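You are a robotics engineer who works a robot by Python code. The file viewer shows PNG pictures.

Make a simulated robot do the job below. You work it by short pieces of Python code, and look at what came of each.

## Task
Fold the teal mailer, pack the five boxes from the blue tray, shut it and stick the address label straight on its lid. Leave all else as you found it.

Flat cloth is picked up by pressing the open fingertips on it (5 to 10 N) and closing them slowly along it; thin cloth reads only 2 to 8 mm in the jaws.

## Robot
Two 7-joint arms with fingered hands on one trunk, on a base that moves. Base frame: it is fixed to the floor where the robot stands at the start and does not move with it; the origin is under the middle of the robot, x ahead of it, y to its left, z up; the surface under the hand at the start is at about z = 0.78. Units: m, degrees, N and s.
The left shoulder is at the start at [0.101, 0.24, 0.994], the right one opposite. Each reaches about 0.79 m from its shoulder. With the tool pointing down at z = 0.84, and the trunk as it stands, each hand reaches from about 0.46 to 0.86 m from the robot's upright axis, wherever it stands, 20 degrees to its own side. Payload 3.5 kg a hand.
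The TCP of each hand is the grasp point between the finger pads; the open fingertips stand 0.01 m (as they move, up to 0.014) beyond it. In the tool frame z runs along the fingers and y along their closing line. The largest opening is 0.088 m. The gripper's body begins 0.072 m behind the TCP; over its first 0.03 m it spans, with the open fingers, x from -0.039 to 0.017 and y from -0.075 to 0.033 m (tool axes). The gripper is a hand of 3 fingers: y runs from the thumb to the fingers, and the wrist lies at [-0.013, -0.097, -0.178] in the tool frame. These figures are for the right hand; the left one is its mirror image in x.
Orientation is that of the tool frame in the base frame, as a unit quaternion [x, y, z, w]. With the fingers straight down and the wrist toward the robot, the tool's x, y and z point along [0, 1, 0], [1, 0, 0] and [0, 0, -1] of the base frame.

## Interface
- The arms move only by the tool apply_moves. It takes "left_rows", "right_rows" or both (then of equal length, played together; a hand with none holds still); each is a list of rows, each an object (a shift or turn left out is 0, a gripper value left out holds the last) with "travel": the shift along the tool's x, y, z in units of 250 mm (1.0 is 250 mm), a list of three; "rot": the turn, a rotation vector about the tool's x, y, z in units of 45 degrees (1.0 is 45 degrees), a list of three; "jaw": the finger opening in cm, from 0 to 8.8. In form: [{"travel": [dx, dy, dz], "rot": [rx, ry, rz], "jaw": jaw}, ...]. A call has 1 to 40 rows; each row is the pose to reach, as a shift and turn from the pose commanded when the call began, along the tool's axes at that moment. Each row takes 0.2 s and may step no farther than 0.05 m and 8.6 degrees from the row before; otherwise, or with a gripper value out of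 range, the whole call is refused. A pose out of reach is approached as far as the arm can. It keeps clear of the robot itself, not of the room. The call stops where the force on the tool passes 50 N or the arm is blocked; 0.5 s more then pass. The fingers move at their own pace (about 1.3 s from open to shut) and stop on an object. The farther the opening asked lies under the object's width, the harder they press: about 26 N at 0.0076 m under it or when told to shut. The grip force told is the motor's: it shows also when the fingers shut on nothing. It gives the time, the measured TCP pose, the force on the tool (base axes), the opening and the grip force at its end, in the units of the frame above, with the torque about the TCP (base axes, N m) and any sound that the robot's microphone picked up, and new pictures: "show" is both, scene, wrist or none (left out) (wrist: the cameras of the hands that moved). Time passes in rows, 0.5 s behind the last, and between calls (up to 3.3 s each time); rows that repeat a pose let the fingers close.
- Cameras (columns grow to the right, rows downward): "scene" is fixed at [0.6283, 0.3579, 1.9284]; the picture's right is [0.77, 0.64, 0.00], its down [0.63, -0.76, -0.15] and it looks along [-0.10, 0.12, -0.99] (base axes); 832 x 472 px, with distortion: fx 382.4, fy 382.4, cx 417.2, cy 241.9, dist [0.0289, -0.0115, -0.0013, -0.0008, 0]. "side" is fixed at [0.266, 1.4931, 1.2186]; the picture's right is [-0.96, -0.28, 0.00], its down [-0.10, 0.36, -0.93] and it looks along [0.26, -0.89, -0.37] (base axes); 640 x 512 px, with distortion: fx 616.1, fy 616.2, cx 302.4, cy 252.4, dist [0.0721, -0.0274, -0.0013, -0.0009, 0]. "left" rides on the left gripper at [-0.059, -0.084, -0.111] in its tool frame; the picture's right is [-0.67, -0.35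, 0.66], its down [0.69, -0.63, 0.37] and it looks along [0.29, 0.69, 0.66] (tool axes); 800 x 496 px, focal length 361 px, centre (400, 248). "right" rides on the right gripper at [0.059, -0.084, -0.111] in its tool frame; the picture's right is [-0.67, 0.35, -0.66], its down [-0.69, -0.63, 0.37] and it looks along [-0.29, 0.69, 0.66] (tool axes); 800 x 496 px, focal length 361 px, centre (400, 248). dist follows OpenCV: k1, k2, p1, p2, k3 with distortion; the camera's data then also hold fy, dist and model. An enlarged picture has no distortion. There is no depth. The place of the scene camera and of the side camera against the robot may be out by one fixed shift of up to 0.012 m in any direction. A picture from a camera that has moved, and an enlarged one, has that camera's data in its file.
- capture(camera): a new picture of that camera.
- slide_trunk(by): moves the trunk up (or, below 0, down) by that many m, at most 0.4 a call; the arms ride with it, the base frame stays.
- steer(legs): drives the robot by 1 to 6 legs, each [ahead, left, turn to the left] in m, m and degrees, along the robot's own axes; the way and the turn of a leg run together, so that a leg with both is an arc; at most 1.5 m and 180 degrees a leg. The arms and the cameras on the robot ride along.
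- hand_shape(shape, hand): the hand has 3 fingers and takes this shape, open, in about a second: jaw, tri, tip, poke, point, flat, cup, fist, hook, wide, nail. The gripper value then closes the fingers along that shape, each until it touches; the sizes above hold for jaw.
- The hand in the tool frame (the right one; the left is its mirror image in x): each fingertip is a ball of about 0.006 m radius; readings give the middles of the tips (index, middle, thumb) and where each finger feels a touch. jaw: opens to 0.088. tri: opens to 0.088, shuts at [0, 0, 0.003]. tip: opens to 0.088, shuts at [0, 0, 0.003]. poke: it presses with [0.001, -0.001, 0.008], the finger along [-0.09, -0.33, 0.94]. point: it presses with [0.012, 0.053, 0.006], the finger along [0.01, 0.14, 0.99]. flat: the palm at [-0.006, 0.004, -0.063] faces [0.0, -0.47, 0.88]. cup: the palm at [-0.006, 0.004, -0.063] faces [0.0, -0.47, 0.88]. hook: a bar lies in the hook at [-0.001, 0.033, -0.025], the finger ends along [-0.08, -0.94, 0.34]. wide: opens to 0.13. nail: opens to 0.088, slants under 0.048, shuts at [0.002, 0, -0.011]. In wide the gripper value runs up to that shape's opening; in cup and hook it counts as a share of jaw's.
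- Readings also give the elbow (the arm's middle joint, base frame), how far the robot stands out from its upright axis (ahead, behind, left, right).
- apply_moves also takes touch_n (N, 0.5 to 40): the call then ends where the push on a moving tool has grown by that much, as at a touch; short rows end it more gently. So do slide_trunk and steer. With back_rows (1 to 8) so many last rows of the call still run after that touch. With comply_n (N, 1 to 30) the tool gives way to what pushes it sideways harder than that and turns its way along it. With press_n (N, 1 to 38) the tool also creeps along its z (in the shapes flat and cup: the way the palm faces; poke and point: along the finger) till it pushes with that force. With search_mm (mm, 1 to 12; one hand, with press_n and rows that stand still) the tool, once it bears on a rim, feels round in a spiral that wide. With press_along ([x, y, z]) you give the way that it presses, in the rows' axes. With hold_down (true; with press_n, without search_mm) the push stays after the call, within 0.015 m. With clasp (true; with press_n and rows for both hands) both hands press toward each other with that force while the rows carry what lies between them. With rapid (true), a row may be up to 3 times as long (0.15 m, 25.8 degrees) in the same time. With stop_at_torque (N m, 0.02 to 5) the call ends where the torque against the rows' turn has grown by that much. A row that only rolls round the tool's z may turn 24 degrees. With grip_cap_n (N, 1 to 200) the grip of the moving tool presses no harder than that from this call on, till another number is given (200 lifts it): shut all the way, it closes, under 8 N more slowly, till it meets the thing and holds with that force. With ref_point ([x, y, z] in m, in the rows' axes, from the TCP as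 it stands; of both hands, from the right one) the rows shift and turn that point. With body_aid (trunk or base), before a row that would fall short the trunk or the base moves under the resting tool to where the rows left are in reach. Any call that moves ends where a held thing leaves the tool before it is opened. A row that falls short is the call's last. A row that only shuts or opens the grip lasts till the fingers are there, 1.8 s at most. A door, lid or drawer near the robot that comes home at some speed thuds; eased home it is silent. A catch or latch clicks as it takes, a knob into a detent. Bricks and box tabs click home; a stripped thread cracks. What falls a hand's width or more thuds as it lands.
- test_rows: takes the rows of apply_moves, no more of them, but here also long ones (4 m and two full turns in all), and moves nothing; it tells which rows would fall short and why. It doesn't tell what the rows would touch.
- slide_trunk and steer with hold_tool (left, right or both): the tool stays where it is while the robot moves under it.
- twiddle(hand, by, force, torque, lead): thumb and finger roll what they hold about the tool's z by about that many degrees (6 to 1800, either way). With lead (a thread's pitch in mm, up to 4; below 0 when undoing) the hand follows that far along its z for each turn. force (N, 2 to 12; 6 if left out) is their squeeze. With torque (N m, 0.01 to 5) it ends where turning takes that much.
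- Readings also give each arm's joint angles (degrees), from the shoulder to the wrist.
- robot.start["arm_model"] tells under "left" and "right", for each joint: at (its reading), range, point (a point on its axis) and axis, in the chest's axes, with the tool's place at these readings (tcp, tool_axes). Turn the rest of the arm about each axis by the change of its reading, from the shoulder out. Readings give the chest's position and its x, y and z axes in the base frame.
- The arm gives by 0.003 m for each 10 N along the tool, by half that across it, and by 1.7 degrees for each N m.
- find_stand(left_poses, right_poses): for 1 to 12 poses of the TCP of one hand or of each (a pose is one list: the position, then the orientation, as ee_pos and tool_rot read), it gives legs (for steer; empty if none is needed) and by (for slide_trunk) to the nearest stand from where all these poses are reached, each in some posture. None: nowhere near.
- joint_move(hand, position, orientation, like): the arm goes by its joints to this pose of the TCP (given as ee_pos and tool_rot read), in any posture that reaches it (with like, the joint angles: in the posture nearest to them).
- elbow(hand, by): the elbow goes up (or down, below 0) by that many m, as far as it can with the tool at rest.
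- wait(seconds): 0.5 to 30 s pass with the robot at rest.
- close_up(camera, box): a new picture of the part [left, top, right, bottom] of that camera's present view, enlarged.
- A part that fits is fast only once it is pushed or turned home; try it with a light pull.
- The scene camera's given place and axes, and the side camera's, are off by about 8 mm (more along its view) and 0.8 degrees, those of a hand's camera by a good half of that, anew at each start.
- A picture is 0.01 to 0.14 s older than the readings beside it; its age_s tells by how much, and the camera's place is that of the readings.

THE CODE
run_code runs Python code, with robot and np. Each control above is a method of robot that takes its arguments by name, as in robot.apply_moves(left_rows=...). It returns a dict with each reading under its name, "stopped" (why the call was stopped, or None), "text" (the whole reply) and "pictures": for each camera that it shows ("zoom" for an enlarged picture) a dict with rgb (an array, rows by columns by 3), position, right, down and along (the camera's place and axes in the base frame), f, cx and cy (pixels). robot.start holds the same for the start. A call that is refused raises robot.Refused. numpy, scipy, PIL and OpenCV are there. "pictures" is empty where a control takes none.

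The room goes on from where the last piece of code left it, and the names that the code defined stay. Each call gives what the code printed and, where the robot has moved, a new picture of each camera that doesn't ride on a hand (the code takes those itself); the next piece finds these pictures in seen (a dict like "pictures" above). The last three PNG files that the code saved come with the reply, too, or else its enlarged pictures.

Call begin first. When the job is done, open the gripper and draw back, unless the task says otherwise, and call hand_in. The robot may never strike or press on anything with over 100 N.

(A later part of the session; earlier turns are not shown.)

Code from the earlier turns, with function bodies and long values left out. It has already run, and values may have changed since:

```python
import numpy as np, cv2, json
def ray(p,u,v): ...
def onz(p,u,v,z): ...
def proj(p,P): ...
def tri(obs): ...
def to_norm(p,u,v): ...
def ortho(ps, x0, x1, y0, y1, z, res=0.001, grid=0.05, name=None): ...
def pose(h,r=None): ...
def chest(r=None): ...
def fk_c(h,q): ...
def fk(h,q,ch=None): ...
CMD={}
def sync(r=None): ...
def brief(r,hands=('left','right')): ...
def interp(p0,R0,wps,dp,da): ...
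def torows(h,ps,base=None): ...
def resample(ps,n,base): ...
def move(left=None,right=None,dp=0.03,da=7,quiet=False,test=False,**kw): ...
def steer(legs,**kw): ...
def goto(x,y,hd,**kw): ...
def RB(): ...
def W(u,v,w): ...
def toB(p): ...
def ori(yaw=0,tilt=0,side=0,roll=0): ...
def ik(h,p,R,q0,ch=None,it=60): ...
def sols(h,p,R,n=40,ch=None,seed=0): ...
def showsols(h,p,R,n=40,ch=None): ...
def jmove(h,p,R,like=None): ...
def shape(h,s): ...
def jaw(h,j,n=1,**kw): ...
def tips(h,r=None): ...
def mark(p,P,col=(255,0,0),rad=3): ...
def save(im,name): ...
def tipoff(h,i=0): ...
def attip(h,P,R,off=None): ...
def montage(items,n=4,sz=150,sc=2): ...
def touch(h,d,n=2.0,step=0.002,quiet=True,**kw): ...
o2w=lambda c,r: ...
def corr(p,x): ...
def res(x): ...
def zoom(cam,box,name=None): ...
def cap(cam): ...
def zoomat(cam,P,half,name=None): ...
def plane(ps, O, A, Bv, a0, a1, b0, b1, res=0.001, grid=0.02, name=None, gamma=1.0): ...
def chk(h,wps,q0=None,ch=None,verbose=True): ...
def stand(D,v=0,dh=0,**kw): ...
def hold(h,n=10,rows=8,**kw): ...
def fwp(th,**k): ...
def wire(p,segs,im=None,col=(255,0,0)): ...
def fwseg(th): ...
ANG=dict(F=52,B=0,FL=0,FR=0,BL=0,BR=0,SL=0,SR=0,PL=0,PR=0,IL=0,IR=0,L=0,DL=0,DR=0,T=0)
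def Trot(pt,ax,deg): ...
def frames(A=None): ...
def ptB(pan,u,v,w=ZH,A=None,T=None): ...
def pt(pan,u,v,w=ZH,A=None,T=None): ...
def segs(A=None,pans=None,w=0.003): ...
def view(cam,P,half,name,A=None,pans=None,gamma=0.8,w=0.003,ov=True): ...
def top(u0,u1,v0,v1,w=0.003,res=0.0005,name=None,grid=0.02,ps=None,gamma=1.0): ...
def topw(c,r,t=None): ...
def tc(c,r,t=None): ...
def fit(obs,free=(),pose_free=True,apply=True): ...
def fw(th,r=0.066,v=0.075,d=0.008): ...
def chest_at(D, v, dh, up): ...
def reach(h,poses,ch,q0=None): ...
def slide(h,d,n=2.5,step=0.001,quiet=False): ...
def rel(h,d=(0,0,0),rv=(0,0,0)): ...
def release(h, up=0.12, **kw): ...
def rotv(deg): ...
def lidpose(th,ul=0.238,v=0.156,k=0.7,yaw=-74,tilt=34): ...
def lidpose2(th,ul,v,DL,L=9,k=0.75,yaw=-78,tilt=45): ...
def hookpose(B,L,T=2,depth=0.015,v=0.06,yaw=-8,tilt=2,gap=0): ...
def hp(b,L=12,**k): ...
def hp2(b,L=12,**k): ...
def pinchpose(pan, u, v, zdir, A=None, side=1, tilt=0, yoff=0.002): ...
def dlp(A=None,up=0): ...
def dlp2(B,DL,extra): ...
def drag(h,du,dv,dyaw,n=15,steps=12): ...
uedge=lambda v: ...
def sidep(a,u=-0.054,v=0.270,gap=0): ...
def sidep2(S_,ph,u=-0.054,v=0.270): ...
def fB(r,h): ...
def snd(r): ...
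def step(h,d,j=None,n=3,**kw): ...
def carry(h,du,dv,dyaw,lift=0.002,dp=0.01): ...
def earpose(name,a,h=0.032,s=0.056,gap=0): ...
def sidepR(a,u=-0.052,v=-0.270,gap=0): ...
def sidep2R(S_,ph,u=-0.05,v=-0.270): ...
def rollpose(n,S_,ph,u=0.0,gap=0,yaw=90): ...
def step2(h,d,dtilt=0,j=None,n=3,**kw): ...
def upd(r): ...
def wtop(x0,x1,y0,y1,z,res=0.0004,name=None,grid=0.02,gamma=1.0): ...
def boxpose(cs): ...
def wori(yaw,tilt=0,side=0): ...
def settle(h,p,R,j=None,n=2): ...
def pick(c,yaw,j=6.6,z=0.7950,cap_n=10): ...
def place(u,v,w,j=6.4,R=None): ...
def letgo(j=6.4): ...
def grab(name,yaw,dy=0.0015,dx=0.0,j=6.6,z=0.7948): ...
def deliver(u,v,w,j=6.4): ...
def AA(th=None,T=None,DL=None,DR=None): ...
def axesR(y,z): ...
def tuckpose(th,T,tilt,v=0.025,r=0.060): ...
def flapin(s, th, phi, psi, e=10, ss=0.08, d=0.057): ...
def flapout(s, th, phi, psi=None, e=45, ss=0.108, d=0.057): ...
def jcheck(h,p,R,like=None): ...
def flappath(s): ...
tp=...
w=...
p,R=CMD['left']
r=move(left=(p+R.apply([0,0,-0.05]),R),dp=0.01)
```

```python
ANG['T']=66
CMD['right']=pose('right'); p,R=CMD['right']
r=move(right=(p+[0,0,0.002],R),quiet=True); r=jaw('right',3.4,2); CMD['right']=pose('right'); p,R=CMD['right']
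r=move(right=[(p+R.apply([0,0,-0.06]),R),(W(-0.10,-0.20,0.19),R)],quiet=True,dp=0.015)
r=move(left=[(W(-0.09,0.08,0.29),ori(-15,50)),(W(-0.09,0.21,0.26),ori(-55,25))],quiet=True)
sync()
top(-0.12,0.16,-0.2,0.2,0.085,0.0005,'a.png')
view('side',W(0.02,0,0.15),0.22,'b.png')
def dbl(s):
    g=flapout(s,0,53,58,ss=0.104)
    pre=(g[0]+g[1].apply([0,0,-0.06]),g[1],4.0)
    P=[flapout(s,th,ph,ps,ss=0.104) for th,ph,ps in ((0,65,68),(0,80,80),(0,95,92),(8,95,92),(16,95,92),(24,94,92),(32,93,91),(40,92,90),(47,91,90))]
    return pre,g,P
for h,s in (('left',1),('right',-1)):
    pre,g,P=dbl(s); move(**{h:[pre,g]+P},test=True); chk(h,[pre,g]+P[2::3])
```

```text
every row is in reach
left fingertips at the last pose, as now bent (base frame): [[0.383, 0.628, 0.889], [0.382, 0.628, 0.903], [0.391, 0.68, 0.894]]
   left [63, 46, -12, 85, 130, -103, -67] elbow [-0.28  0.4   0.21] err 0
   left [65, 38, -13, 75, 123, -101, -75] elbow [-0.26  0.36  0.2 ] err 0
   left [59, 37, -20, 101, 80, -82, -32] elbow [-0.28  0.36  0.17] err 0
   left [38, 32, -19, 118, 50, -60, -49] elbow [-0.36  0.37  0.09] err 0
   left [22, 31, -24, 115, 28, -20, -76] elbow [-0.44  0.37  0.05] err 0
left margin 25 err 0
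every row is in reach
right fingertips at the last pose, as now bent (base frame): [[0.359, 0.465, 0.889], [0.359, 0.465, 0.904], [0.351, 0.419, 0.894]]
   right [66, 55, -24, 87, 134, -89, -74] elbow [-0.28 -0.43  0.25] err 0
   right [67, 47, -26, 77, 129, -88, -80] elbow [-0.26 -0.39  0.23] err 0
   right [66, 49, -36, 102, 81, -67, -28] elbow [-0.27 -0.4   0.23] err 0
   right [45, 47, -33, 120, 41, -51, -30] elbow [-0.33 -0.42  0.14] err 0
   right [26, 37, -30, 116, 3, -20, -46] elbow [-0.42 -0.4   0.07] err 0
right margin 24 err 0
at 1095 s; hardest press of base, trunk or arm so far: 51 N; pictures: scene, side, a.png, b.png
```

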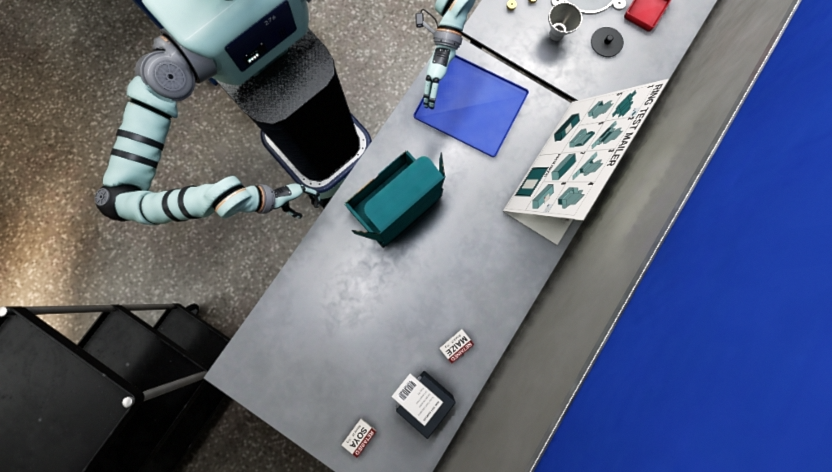

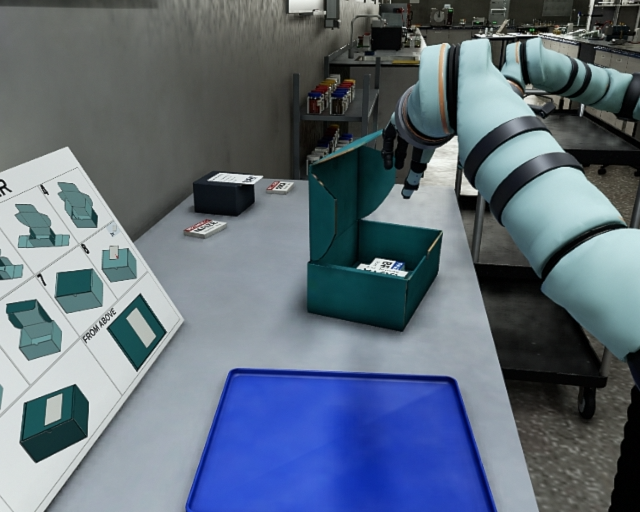

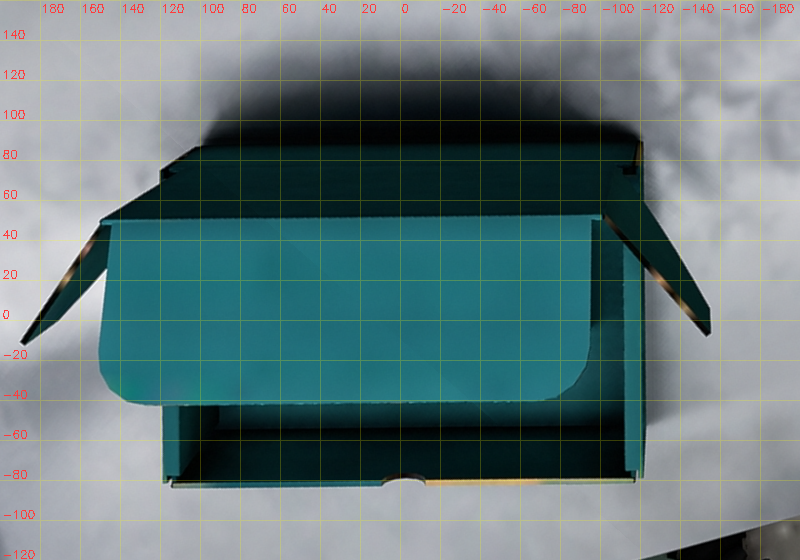

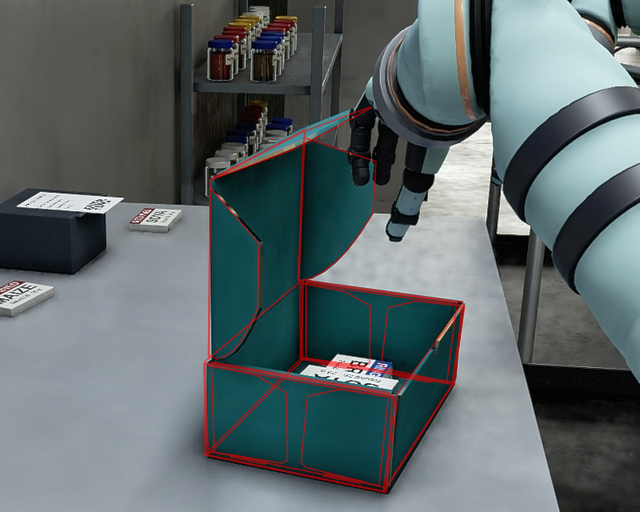

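```python
zs=zoomat('side',W(0.02,0,0.15),0.22)
fit([(tc(172,483),'F',(-159.5,116,3)),(tc(635,478),'F',(-159.5,-116,3)),(tc(164,477),'SL',(-78,202.5,0)),(tc(644,473),'SR',(-78,-202.5,0)),(tc(23,345),'DL',(277,181,1.5)),(tc(708,335),'DR',(277,-181,1.5)),(tc(101,220),'L',(310,108,0)),(tc(602,215),'L',(310,-108,0)),((zs,260,243),'DL',(277,181,1.5)),((zs,377,160),'DR',(277,-181,1.5)),((zs,212,358),'DL',(163,108,0))],free=['L','DL','DR','F','B'])
th0=ANG['B']+ANG['L']-90; print(th0)
def dbl(s):
    g=flapout(s,th0,ANG['DL' if s>0 else 'DR'],58,ss=0.104)
    pre=(g[0]+g[1].apply([0,0,-0.06]),g[1],3.6)
    P=[flapout(s,th,ph,ps,ss=0.104) for th,ph,ps in ((0,65,68),(0,80,80),(0,95,92),(8,95,92),(16,95,92),(24,94,92),(32,93,91),(40,92,90),(47,91,90))]
    return pre,g,P
preL,gL,PL=dbl(1); preR,gR,PR=dbl(-1)
r=move(left=[(W(-0.05,0.20,0.25),preL[1]),preL],right=[(W(-0.05,-0.20,0.24),preR[1]),preR])
r=upd(robot.elbow(hand='left',by=0.05)); print(toB(np.array(r['left_elbow'])),toB(np.array(r['right_elbow'])))
settle('left',*preL[:2]); settle('right',*preR[:2])
r=move(left=gL,right=gR,dp=0.005,touch_n=3); settle('left',*gL); settle('right',*gR)
view('scene',W(0.02,0,0.15),0.22,'b.png',pans=['DL','DR','T'])
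view('left',W(0.05,0.12,0.16),0.1,'a.png',pans=['DL','L'])
view('right',W(0.05,-0.12,0.16),0.1,'c.png',pans=['DR','L'])
```

```text
shift [ 0.4 -1.1  0.6] hd -8.1 {'L': np.float64(-2.3), 'DL': np.float64(52.6), 'DR': np.float64(52.3), 'F': np.float64(86.1), 'B': np.float64(91.5)} res [ 0.   0.1 -0.3  0.1  0.4 -0.6 -0.1  0.3  1.   0.4  0.  -0.2  0.2 -0.5
 -0.3 -0.   1.1 -0.3 -0.4 -0.5  0.  -1.3]
-0.8550274736077199
left: p=[0.4206, 0.7066, 1.0143] F=[-0.1, 0.8, -0.2] w=0.0369 g=0.0 q=[62.5, 45.8, -10.9, 87.6, 130.1, -103.5, -64.2]
right: p=[0.3772, 0.3774, 1.014] F=[0.0, -0.1, -0.4] w=0.0359 g=0.0 q=[66.0, 55.2, -23.6, 86.4, 135.9, -90.6, -73.6]
  > left joints allow a turn about the tool's z of: [170.0, -180.0]
  > right joints allow a turn about the tool's z of: [210.0, -170.0]
[-0.29093062  0.43902165  0.2577    ] [-0.28748321 -0.42390499  0.2474    ]
left: p=[0.452, 0.6756, 0.9711] F=[0.7, -0.7, 0.1] w=0.0369 g=0.0 q=[68.7, 49.4, -29.9, 78.6, 131.4, -85.5, -80.2]
right: p=[0.4121, 0.3964, 0.9701] F=[-0.5, 0.6, -0.8] w=0.0359 g=0.0 q=[67.1, 47.5, -25.9, 77.7, 130.4, -89.3, -79.4]
  > left joints allow a turn about the tool's z of: [170.0, -60.0]
  > right joints allow a turn about the tool's z of: [180.0, -170.0]
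at 1108 s; hardest press of base, trunk or arm so far: 51 N; pictures: scene, side, b.png, a.png, c.png
```

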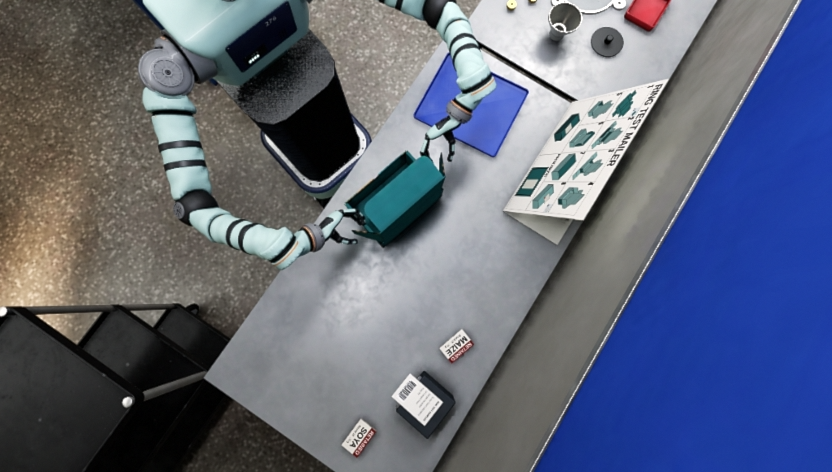

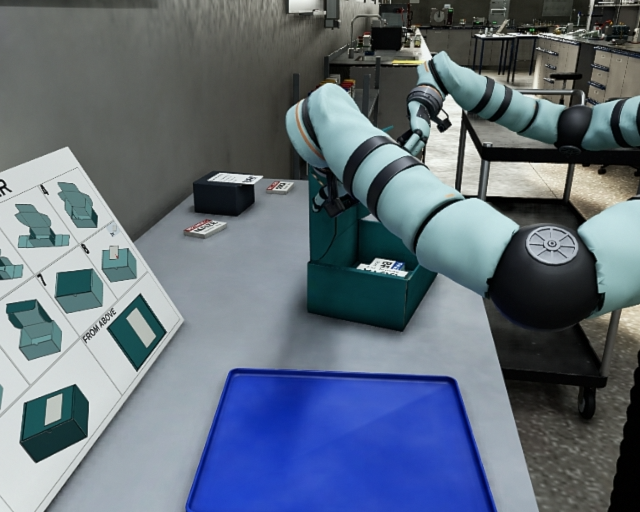

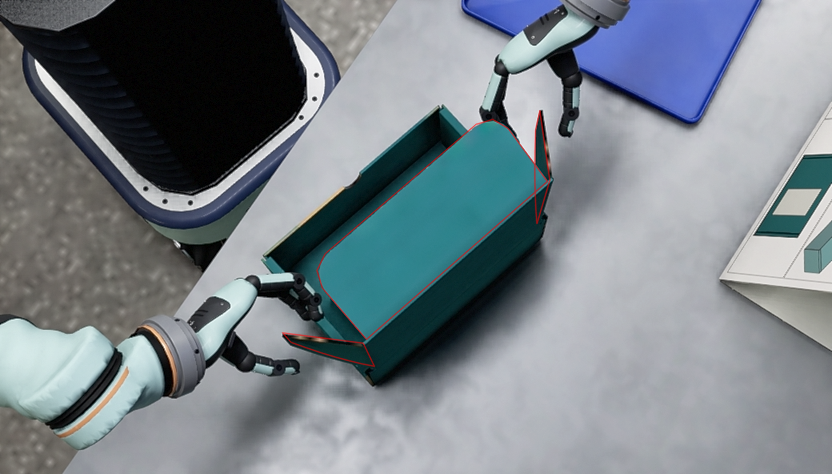

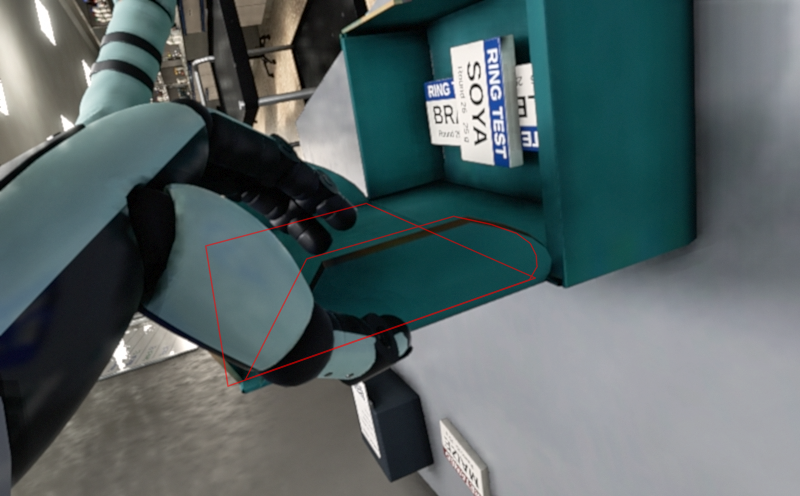

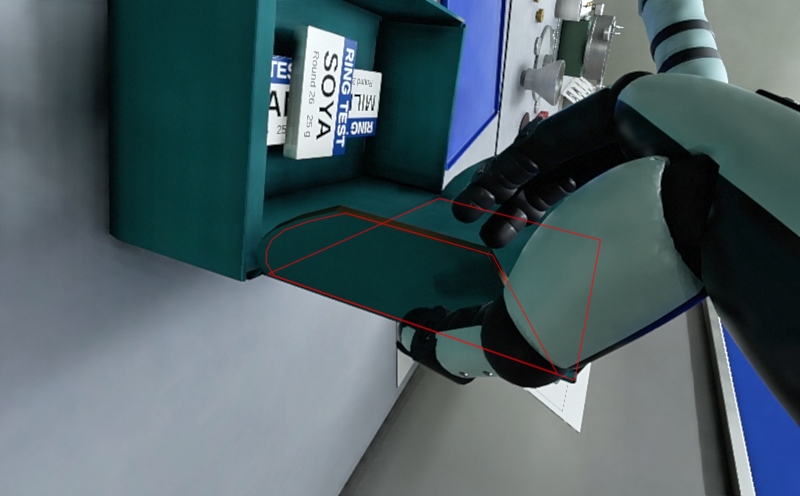

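```python
r=upd(robot.apply_moves(left_rows=[{'jaw':0}]*2,right_rows=[{'jaw':0}]*2)); brief(r)
for a,b in zip(PL[:3],PR[:3]):
    r=move(left=a,right=b,dp=0.004,da=3,quiet=True); print(fB(r,'left'),r['left_ft_torque'],fB(r,'right'),r['right_ft_torque'],r['stopped'])
    if max(np.linalg.norm(r[h+'_wrist_force']) for h in ('left','right'))>15: break
print(toB(pose('left')[0]),toB(pose('right')[0]),toB(a[0]))
A=AA(0,66,95,95)
view('scene',W(0.02,0,0.15),0.22,'b.png',A=A,pans=['DL','DR','T','F'])
view('left',W(0.05,0.11,0.11),0.08,'a.png',A=A,ov=False,gamma=0.6)
view('right',W(0.05,-0.11,0.11),0.08,'c.png',A=A,ov=False,gamma=0.6)
```

```text
left: p=[0.453, 0.6771, 0.9707] F=[0.5, 0.7, 0.0] w=0.0 g=26.0 q=[68.3, 49.5, -29.7, 78.9, 130.9, -85.2, -80.6]
right: p=[0.4129, 0.3958, 0.9706] F=[-1.2, 0.6, 0.5] w=0.0 g=25.6 q=[67.1, 47.8, -25.9, 78.4, 129.8, -88.9, -78.8]
  > left_mean force: [-0.01, 0.12, 0.01]
  > left_touch: [[-0.0048, 0.0002, 0.004], [0.0099, 0.0012, 0.0012], [0.0004, -0.0019, 0.0019]]
  > right_mean force: [-0.13, 0.13, 0.09]
  > right_touch: [[0.0052, -0.0007, 0.0041], [-0.0079, 0.0005, 0.0015], [0.0003, -0.0041, 0.0015]]
  > left joints allow a turn about the tool's z of: [170.0, -60.0]
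  > right joints allow a turn about the tool's z of: [180.0, -170.0]
[-0.2  0.8 -0.4] [-0.03, 0.05, 0.0] [-0.4 -1.3 -0.2] [-0.01, 0.05, 0.01] None
[0.5 1.7 0.1] [0.02, 0.01, 0.04] [-0.1 -0.8  1.8] [-0.01, 0.01, -0.02] None
[0.1 2.1 0.1] [0.0, -0.01, 0.09] [ 0.2 -0.8  0. ] [0.01, 0.01, -0.03] None
[0.01650848 0.10289458 0.1889    ] [ 0.01626595 -0.10117635  0.191     ] [0.01671797 0.10198338 0.19038728]
at 1114 s; hardest press of base, trunk or arm so far: 51 N; pictures: scene, side, b.png, a.png, c.png
```

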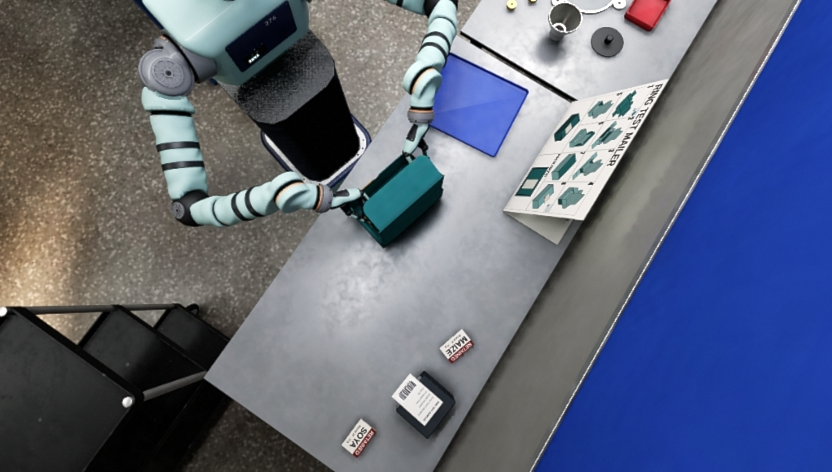

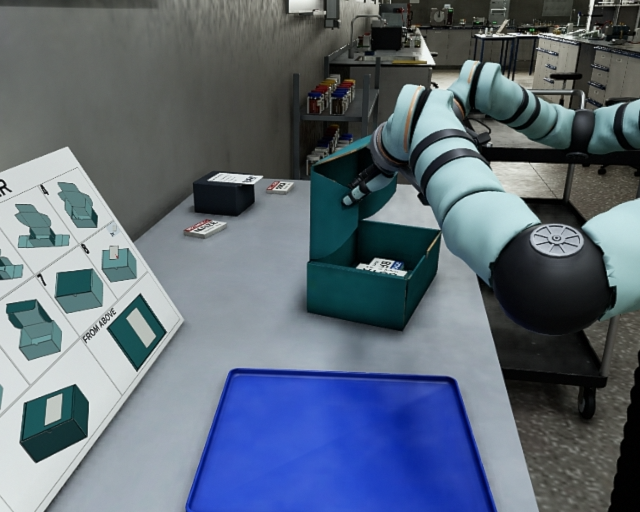

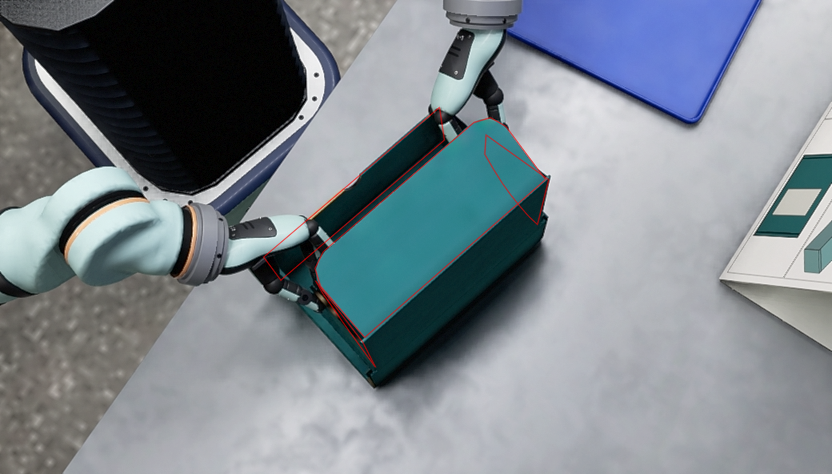

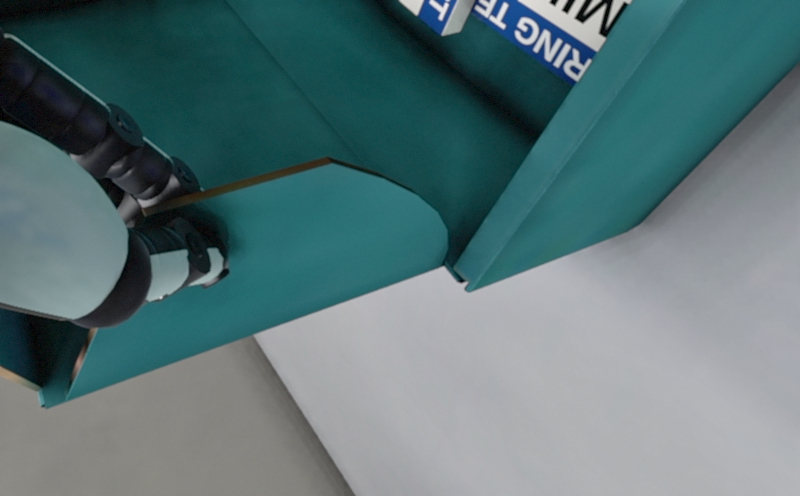

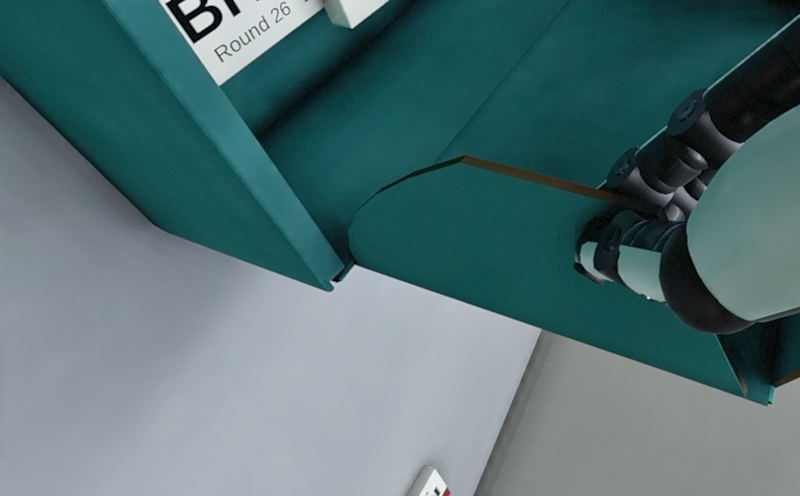

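```python
for a,b in zip(PL[3:6],PR[3:6]):
    r=move(left=a,right=b,dp=0.004,da=2.5,quiet=True); print(fB(r,'left'),r['left_ft_torque'],fB(r,'right'),r['right_ft_torque'],r['stopped'])
    if max(np.linalg.norm(r[h+'_wrist_force']) for h in ('left','right'))>12: break
print(toB(pose('left')[0]),toB(pose('right')[0]),toB(a[0]))
A=AA(24,66,94,94)
view('scene',W(0.02,0,0.15),0.22,'b.png',A=A,pans=['DL','DR','T','F','L'])
view('left',W(0.03,0.11,0.10),0.08,'a.png',A=A,ov=False,gamma=0.6)
view('right',W(0.03,-0.11,0.10),0.08,'c.png',A=A,ov=False,gamma=0.6)
```

```text
[-0.8  1.4  0.7] [-0.05, 0.01, 0.04] [ 0.1 -1.4  1.3] [0.06, 0.01, 0.01] None
[0.  1.9 1.2] [-0.06, 0.0, 0.02] [ 0.5 -0.8  1.6] [0.07, -0.03, -0.03] None
[-1.   1.8  2.1] [-0.09, 0.0, -0.02] [-1.1 -0.5  2.7] [0.02, 0.01, 0.06] None
[-0.02215585  0.10345113  0.1589    ] [-0.02118497 -0.10630553  0.1585    ] [-0.02120083  0.10297513  0.15758557]
at 1118 s; hardest press of base, trunk or arm so far: 51 N; pictures: scene, side, b.png, a.png, c.png
```

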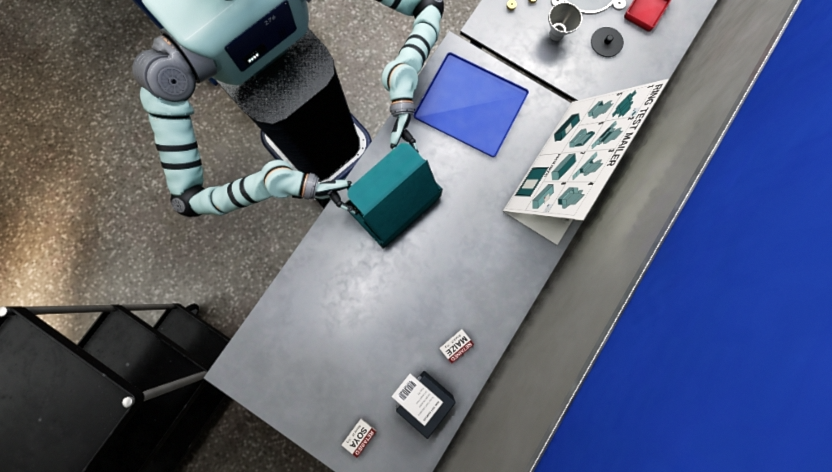

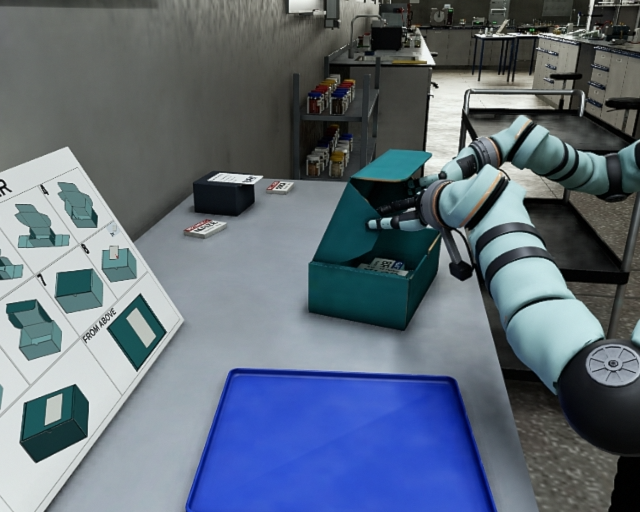

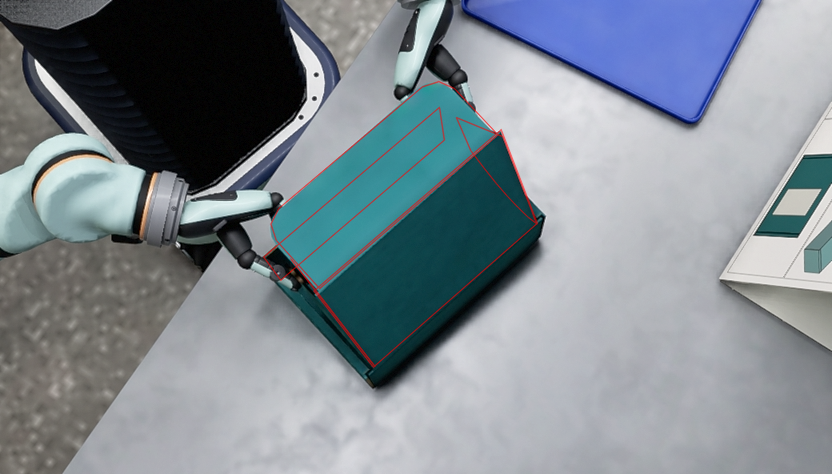

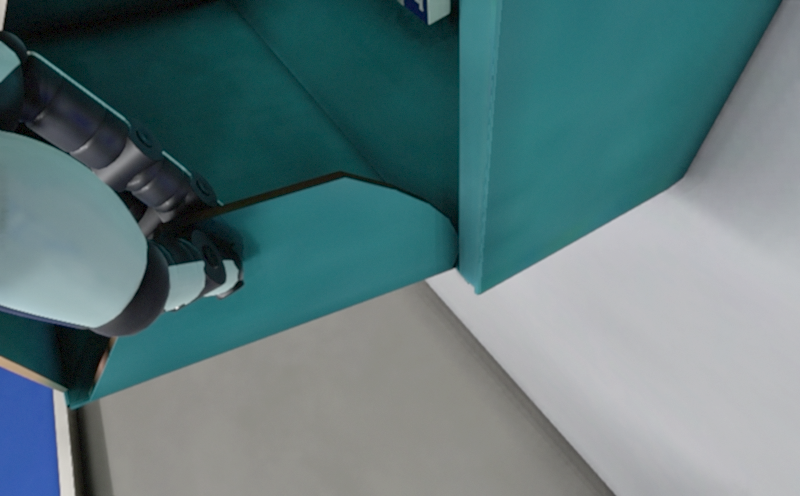

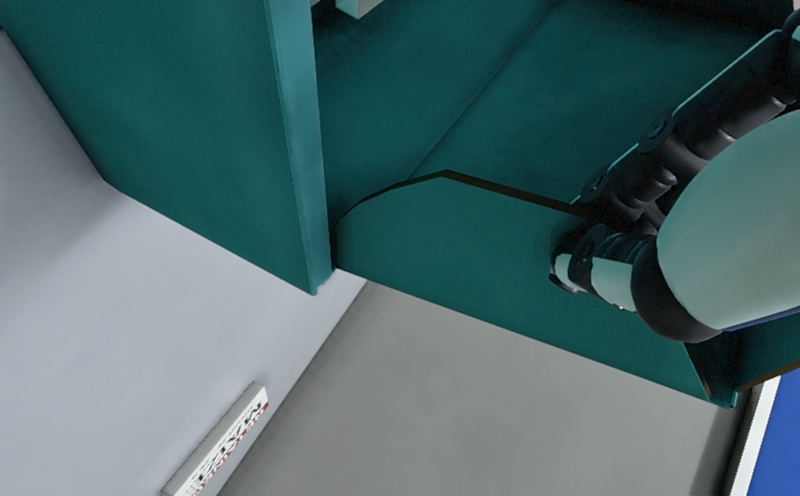

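```python
def drift(h):
    # add the drift seen in the sideways direction to the command
    p,R=CMD[h]; pm,Rm=pose(h); e=RB().inv().apply(pm-p); CMD[h]=(p+RB().apply([0,e[1]*0.8,0]),R)
drift('right')
PL2=[flapout(1,th,ph,ps,ss=0.104) for th,ph,ps in ((26,95,92),(33,95,92),(40,94,91))]
PR2=[flapout(-1,th,ph,ps,ss=0.104) for th,ph,ps in ((26,95,92),(33,95,92),(40,94,91))]
for a,b in zip(PL2,PR2):
    r=move(left=a,right=b,dp=0.004,da=2.5,quiet=True); print(fB(r,'left'),r['left_ft_torque'],fB(r,'right'),r['right_ft_torque'],r['stopped'])
    print('   ',toB(pose('left')[0]).round(4),toB(pose('right')[0]).round(4),toB(a[0]).round(4),toB(np.array(r['left_elbow'])).round(2),toB(np.array(r['right_elbow'])).round(2))
    if max(np.linalg.norm(r[h+'_wrist_force']) for h in ('left','right'))>9: break
brief(r)
A=AA(40,66,94,94)
view('side',W(0.0,0,0.12),0.2,'b.png',A=A,pans=['DL','T','F','L','SL'])
view('left',W(0.02,0.11,0.10),0.08,'a.png',A=A,ov=False,gamma=0.6)
view('right',W(0.02,-0.11,0.10),0.08,'c.png',A=A,ov=False,gamma=0.6)
```

```text
[1.  1.8 0.2] [-0.1, -0.01, 0.02] [-0.1 -1.9  1. ] [0.04, -0.01, -0.03] None
    [-0.0239  0.1034  0.1554] [-0.0244 -0.1011  0.1553] [-0.0236  0.102   0.1542] [-0.34  0.43  0.14] [-0.35 -0.41  0.13]
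[-1.1  2.2  0.6] [-0.09, 0.01, -0.03] [-0.9 -1.7  2.5] [0.04, -0.02, -0.01] None
    [-0.0321  0.1031  0.1429] [-0.0317 -0.0995  0.1423] [-0.0313  0.102   0.1417] [-0.37  0.42  0.12] [-0.38 -0.41  0.1 ]
[-1.6  1.8  4.3] [-0.1, 0.02, -0.03] [-0.5 -1.2  0.6] [0.04, -0.01, -0.01] None
    [-0.039   0.1034  0.1289] [-0.0381 -0.1011  0.1291] [-0.0375  0.103   0.1283] [-0.39  0.42  0.1 ] [-0.41 -0.4   0.08]
left: p=[0.38, 0.6491, 0.9089] F=[-1.3, 2.0, 4.3] w=0.0 g=25.8 q=[31.6, 42.2, -33.1, 121.0, 10.7, -32.6, -34.8]
right: p=[0.3521, 0.4465, 0.9091] F=[-0.7, -1.1, 0.6] w=0.0 g=26.3 q=[29.4, 39.5, -29.6, 120.4, 17.3, -31.0, -44.6]
  > left_touch: [[-0.0042, 0.0017, 0.0038], [0.0092, 0.0018, 0.003], [0.0002, -0.0023, 0.0019]]
  > right_touch: [[0.0052, 0.0, 0.0026], [-0.0088, -0.0014, 0.002], [0.0005, -0.0031, 0.0034]]
  > left joints allow a turn about the tool's z of: [220.0, -70.0]
  > right joints allow a turn about the tool's z of: [80.0, -220.0]
at 1122 s; hardest press of base, trunk or arm so far: 51 N; pictures: scene, side, b.png, a.png, c.png
```

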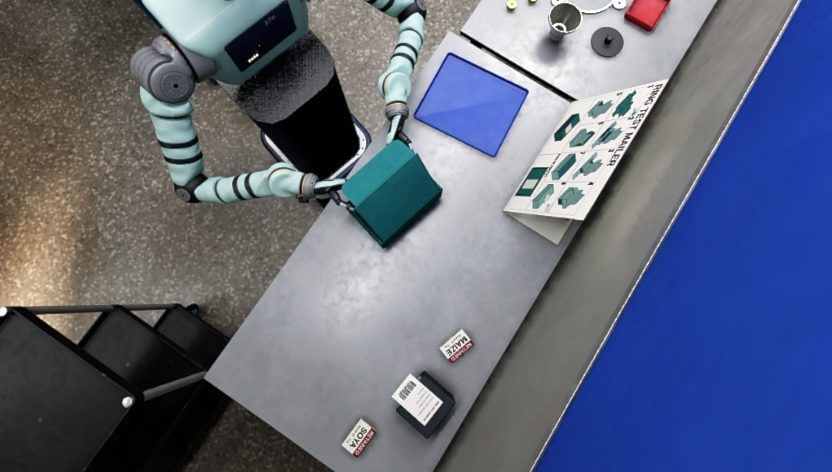

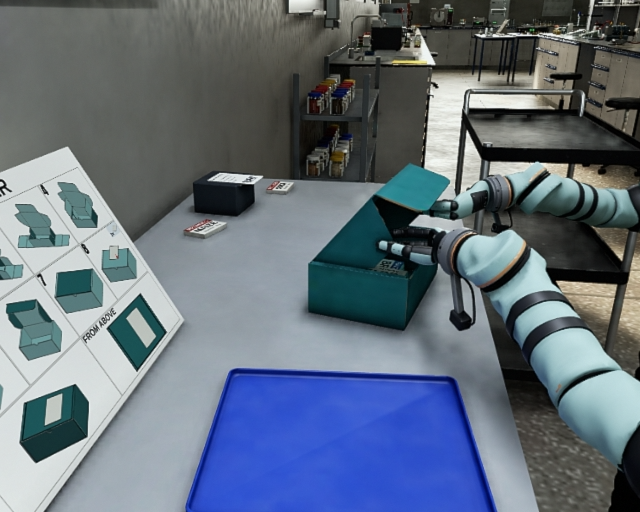

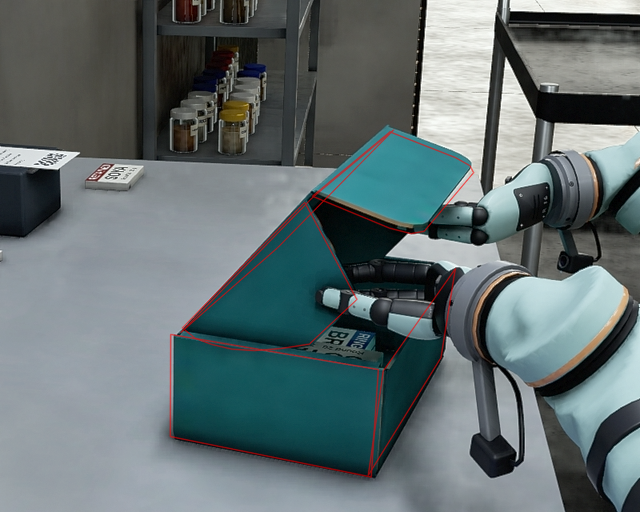

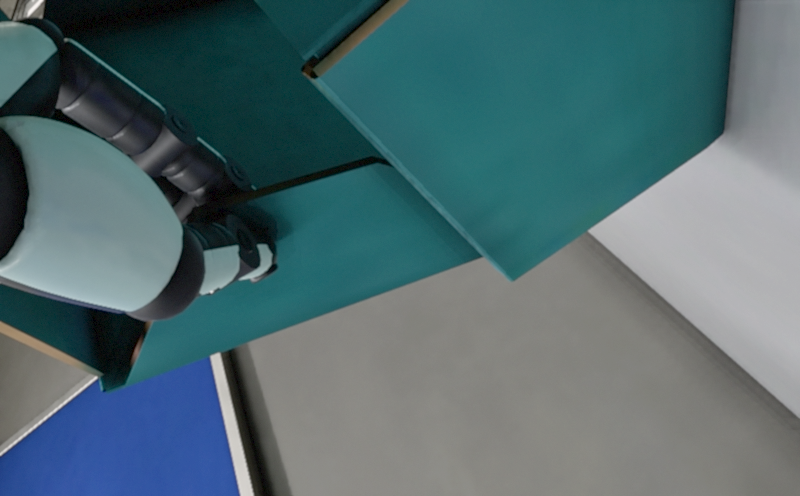

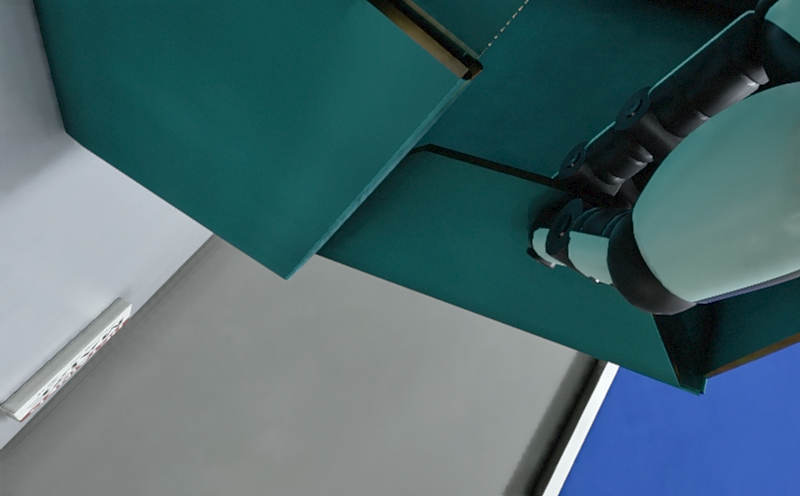

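```python
def mixp(s,th,thh,ph):
    return (flapout(s,th,ph,90,ss=0.104)[0],flapout(s,thh,ph,90,ss=0.104)[1])
for th,thh,ph in ((45,43,92),(50,45,89.5)):
    a,b=mixp(1,th,thh,ph),mixp(-1,th,thh,ph)
    r=move(left=a,right=b,dp=0.003,da=2.5,quiet=True); print(fB(r,'left'),r['left_ft_torque'],fB(r,'right'),r['right_ft_torque'],r['stopped'])
    print('   ',toB(pose('left')[0]).round(4),toB(pose('right')[0]).round(4),toB(a[0]).round(4),toB(np.array(r['left_elbow'])).round(2),toB(np.array(r['right_elbow'])).round(2))
    if max(np.linalg.norm(r[h+'_wrist_force']) for h in ('left','right'))>9: break
view('side',W(0.0,0,0.12),0.2,'b.png',A=AA(50,66,90,90),pans=['DL','T','F','L','SL'])
r=jaw('left',1.6,2); brief(r)
view('side',W(0.0,0,0.12),0.2,'a.png',A=AA(50,66,90,90),pans=['DL','T','F','L','SL'])
p,R=CMD['left']
wl=[(p+R.apply([0,0,-0.035]),R),(p+R.apply([0,-0.07,-0.05]),R),(W(-0.10,0.20,0.20),ori(-50,45)),(W(-0.07,0.10,0.25),ori(-15,20))]
move(left=wl,test=True); chk('left',wl)
```

```text
[-1.   1.3  2.3] [-0.05, -0.03, -0.1] [-0.6 -0.5 -1.3] [0.05, -0.03, 0.01] None
    [-0.0423  0.107   0.1183] [-0.0406 -0.1031  0.1196] [-0.0409  0.105   0.1182] [-0.41  0.41  0.09] [-0.42 -0.4   0.08]
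[-0.1 -0.1  1.8] [-0.06, -0.03, -0.03] [-0.7 -1.2  1.9] [0.05, -0.04, 0.08] None
    [-0.0451  0.107   0.1083] [-0.0412 -0.1051  0.108 ] [-0.0434  0.1075  0.108 ] [-0.42  0.41  0.08] [-0.43 -0.4   0.07]
left: p=[0.3744, 0.6539, 0.8881] F=[-0.4, -0.2, 0.1] w=0.0159 g=0.0 q=[26.3, 39.8, -32.3, 118.3, 1.2, -22.9, -39.1]
right: p=[0.3486, 0.4432, 0.8881] F=[0.4, -0.5, 1.9] w=0.0 g=26.2 q=[25.0, 37.8, -29.7, 117.1, 8.7, -20.0, -49.8]
  > left_mean force: [0.09, -0.23, 0.44]
  > right_mean force: [-0.47, -1.23, 1.77]
  > right_touch: [[0.0055, -0.0001, 0.0038], [-0.0095, -0.0013, 0.0032], [0.0006, -0.0034, 0.0015]]
  > left joints allow a turn about the tool's z of: [300.0, -90.0]
every row is in reach
left fingertips at the last pose, as now bent (base frame): [[0.36, 0.64, 1.032], [0.366, 0.654, 1.032], [0.337, 0.655, 1.022]]
   left [21, 39, -32, 123, -1, -23, -40] elbow [-0.45  0.41  0.07] err 0
   left [12, 50, -24, 126, -1, -13, -39] elbow [-0.49  0.46  0.11] err 0
   left [53, 96, -56, 124, 58, 13, 22] elbow [-0.43  0.53  0.35] err 0
   left [74, 54, -39, 127, 74, -105, 93] elbow [-0.27  0.41  0.27] err 0
left margin 12 err 0
at 1126 s; hardest press of base, trunk or arm so far: 51 N; pictures: scene, side, b.png, a.png
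```

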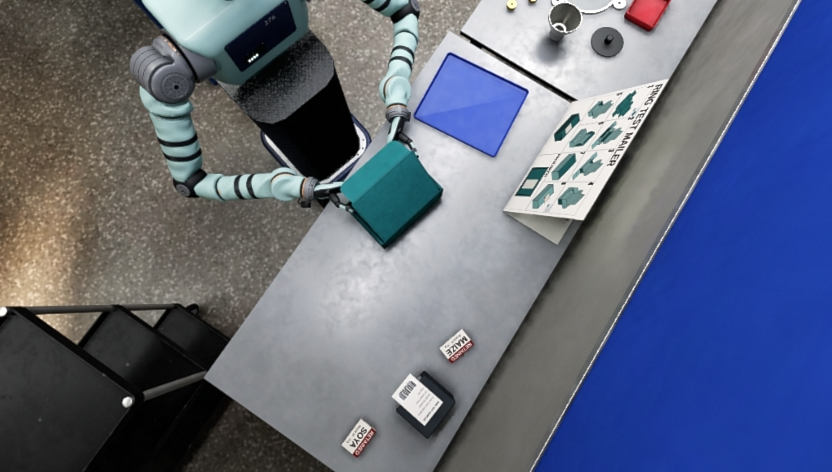

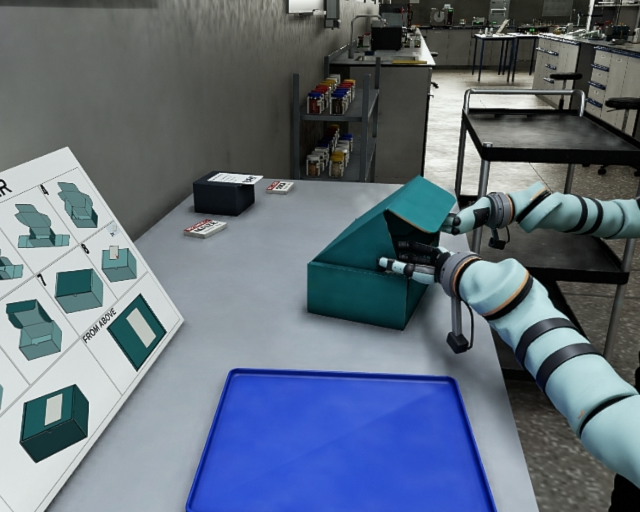

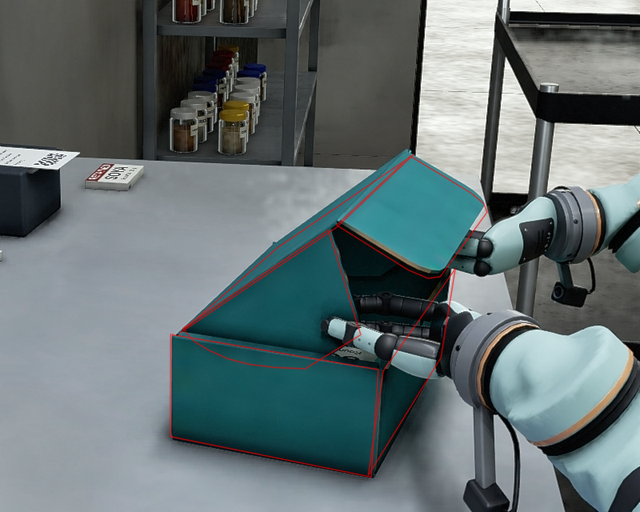

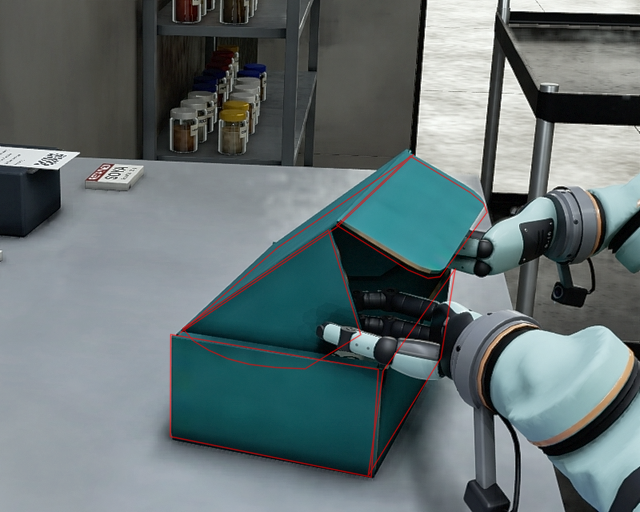

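```python
wl=[(p+R.apply([0,0,-0.04]),R),(p+R.apply([0,-0.075,-0.045]),R)]
r=move(left=wl,dp=0.008,touch_n=4)
p2,R2=CMD['left']
cands={'a':[(W(-0.07,0.19,0.22),R2),(W(-0.05,0.14,0.26),axesR([0.3,-1,0],[0.8,0.2,-0.6])),(W(-0.05,0.06,0.26),ori(-10,20))],
       'b':[(W(-0.08,0.19,0.21),axesR([0,-1,0],[0.7,0,-0.7])),(W(-0.06,0.14,0.26),ori(-45,20)),(W(-0.05,0.06,0.26),ori(-10,20))]}
for k,w in cands.items():
    print(k); move(left=w,test=True); chk('left',w)
view('side',W(0.0,0,0.12),0.2,'a.png',A=AA(49,66,90,90),pans=['DL','T','F','L','SL'])
```

```text
left: p=[0.3408, 0.7358, 0.8879] F=[0.1, 0.4, -0.5] w=0.0159 g=0.1 q=[12.3, 51.5, -23.3, 126.1, -0.2, -13.0, -37.6]
  > right_touch: [[0.0054, -0.0005, 0.0028], [-0.0093, -0.0013, 0.0036], [0.0001, -0.0033, 0.0019]]
  > left joints allow a turn about the tool's z of: [290.0, -110.0]
a
every row is in reach
left fingertips at the last pose, as now bent (base frame): [[0.375, 0.599, 1.042], [0.38, 0.613, 1.042], [0.351, 0.612, 1.032]]
   left [26, 65, -20, 133, 17, -25, -27] elbow [-0.43  0.5   0.19] err 0
   left [67, 60, -34, 127, 70, -84, 7] elbow [-0.29  0.44  0.26] err 0
   left [76, 38, -36, 118, 73, -121, 98] elbow [-0.24  0.34  0.24] err 0
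left margin 9 err 0
b
every row is in reach
left fingertips at the last pose, as now bent (base frame): [[0.375, 0.599, 1.042], [0.38, 0.613, 1.042], [0.351, 0.612, 1.032]]
   left [67, 86, -48, 126, 92, -42, -31] elbow [-0.38  0.51  0.34] err 0
   left [80, 78, -51, 116, 96, -50, 33] elbow [-0.33  0.48  0.35] err 0
   left [98, 55, -65, 119, 74, -97, 108] elbow [-0.25  0.38  0.37] err 0
left margin 11 err 0
at 1131 s; hardest press of base, trunk or arm so far: 51 N; pictures: scene, side, a.png
```

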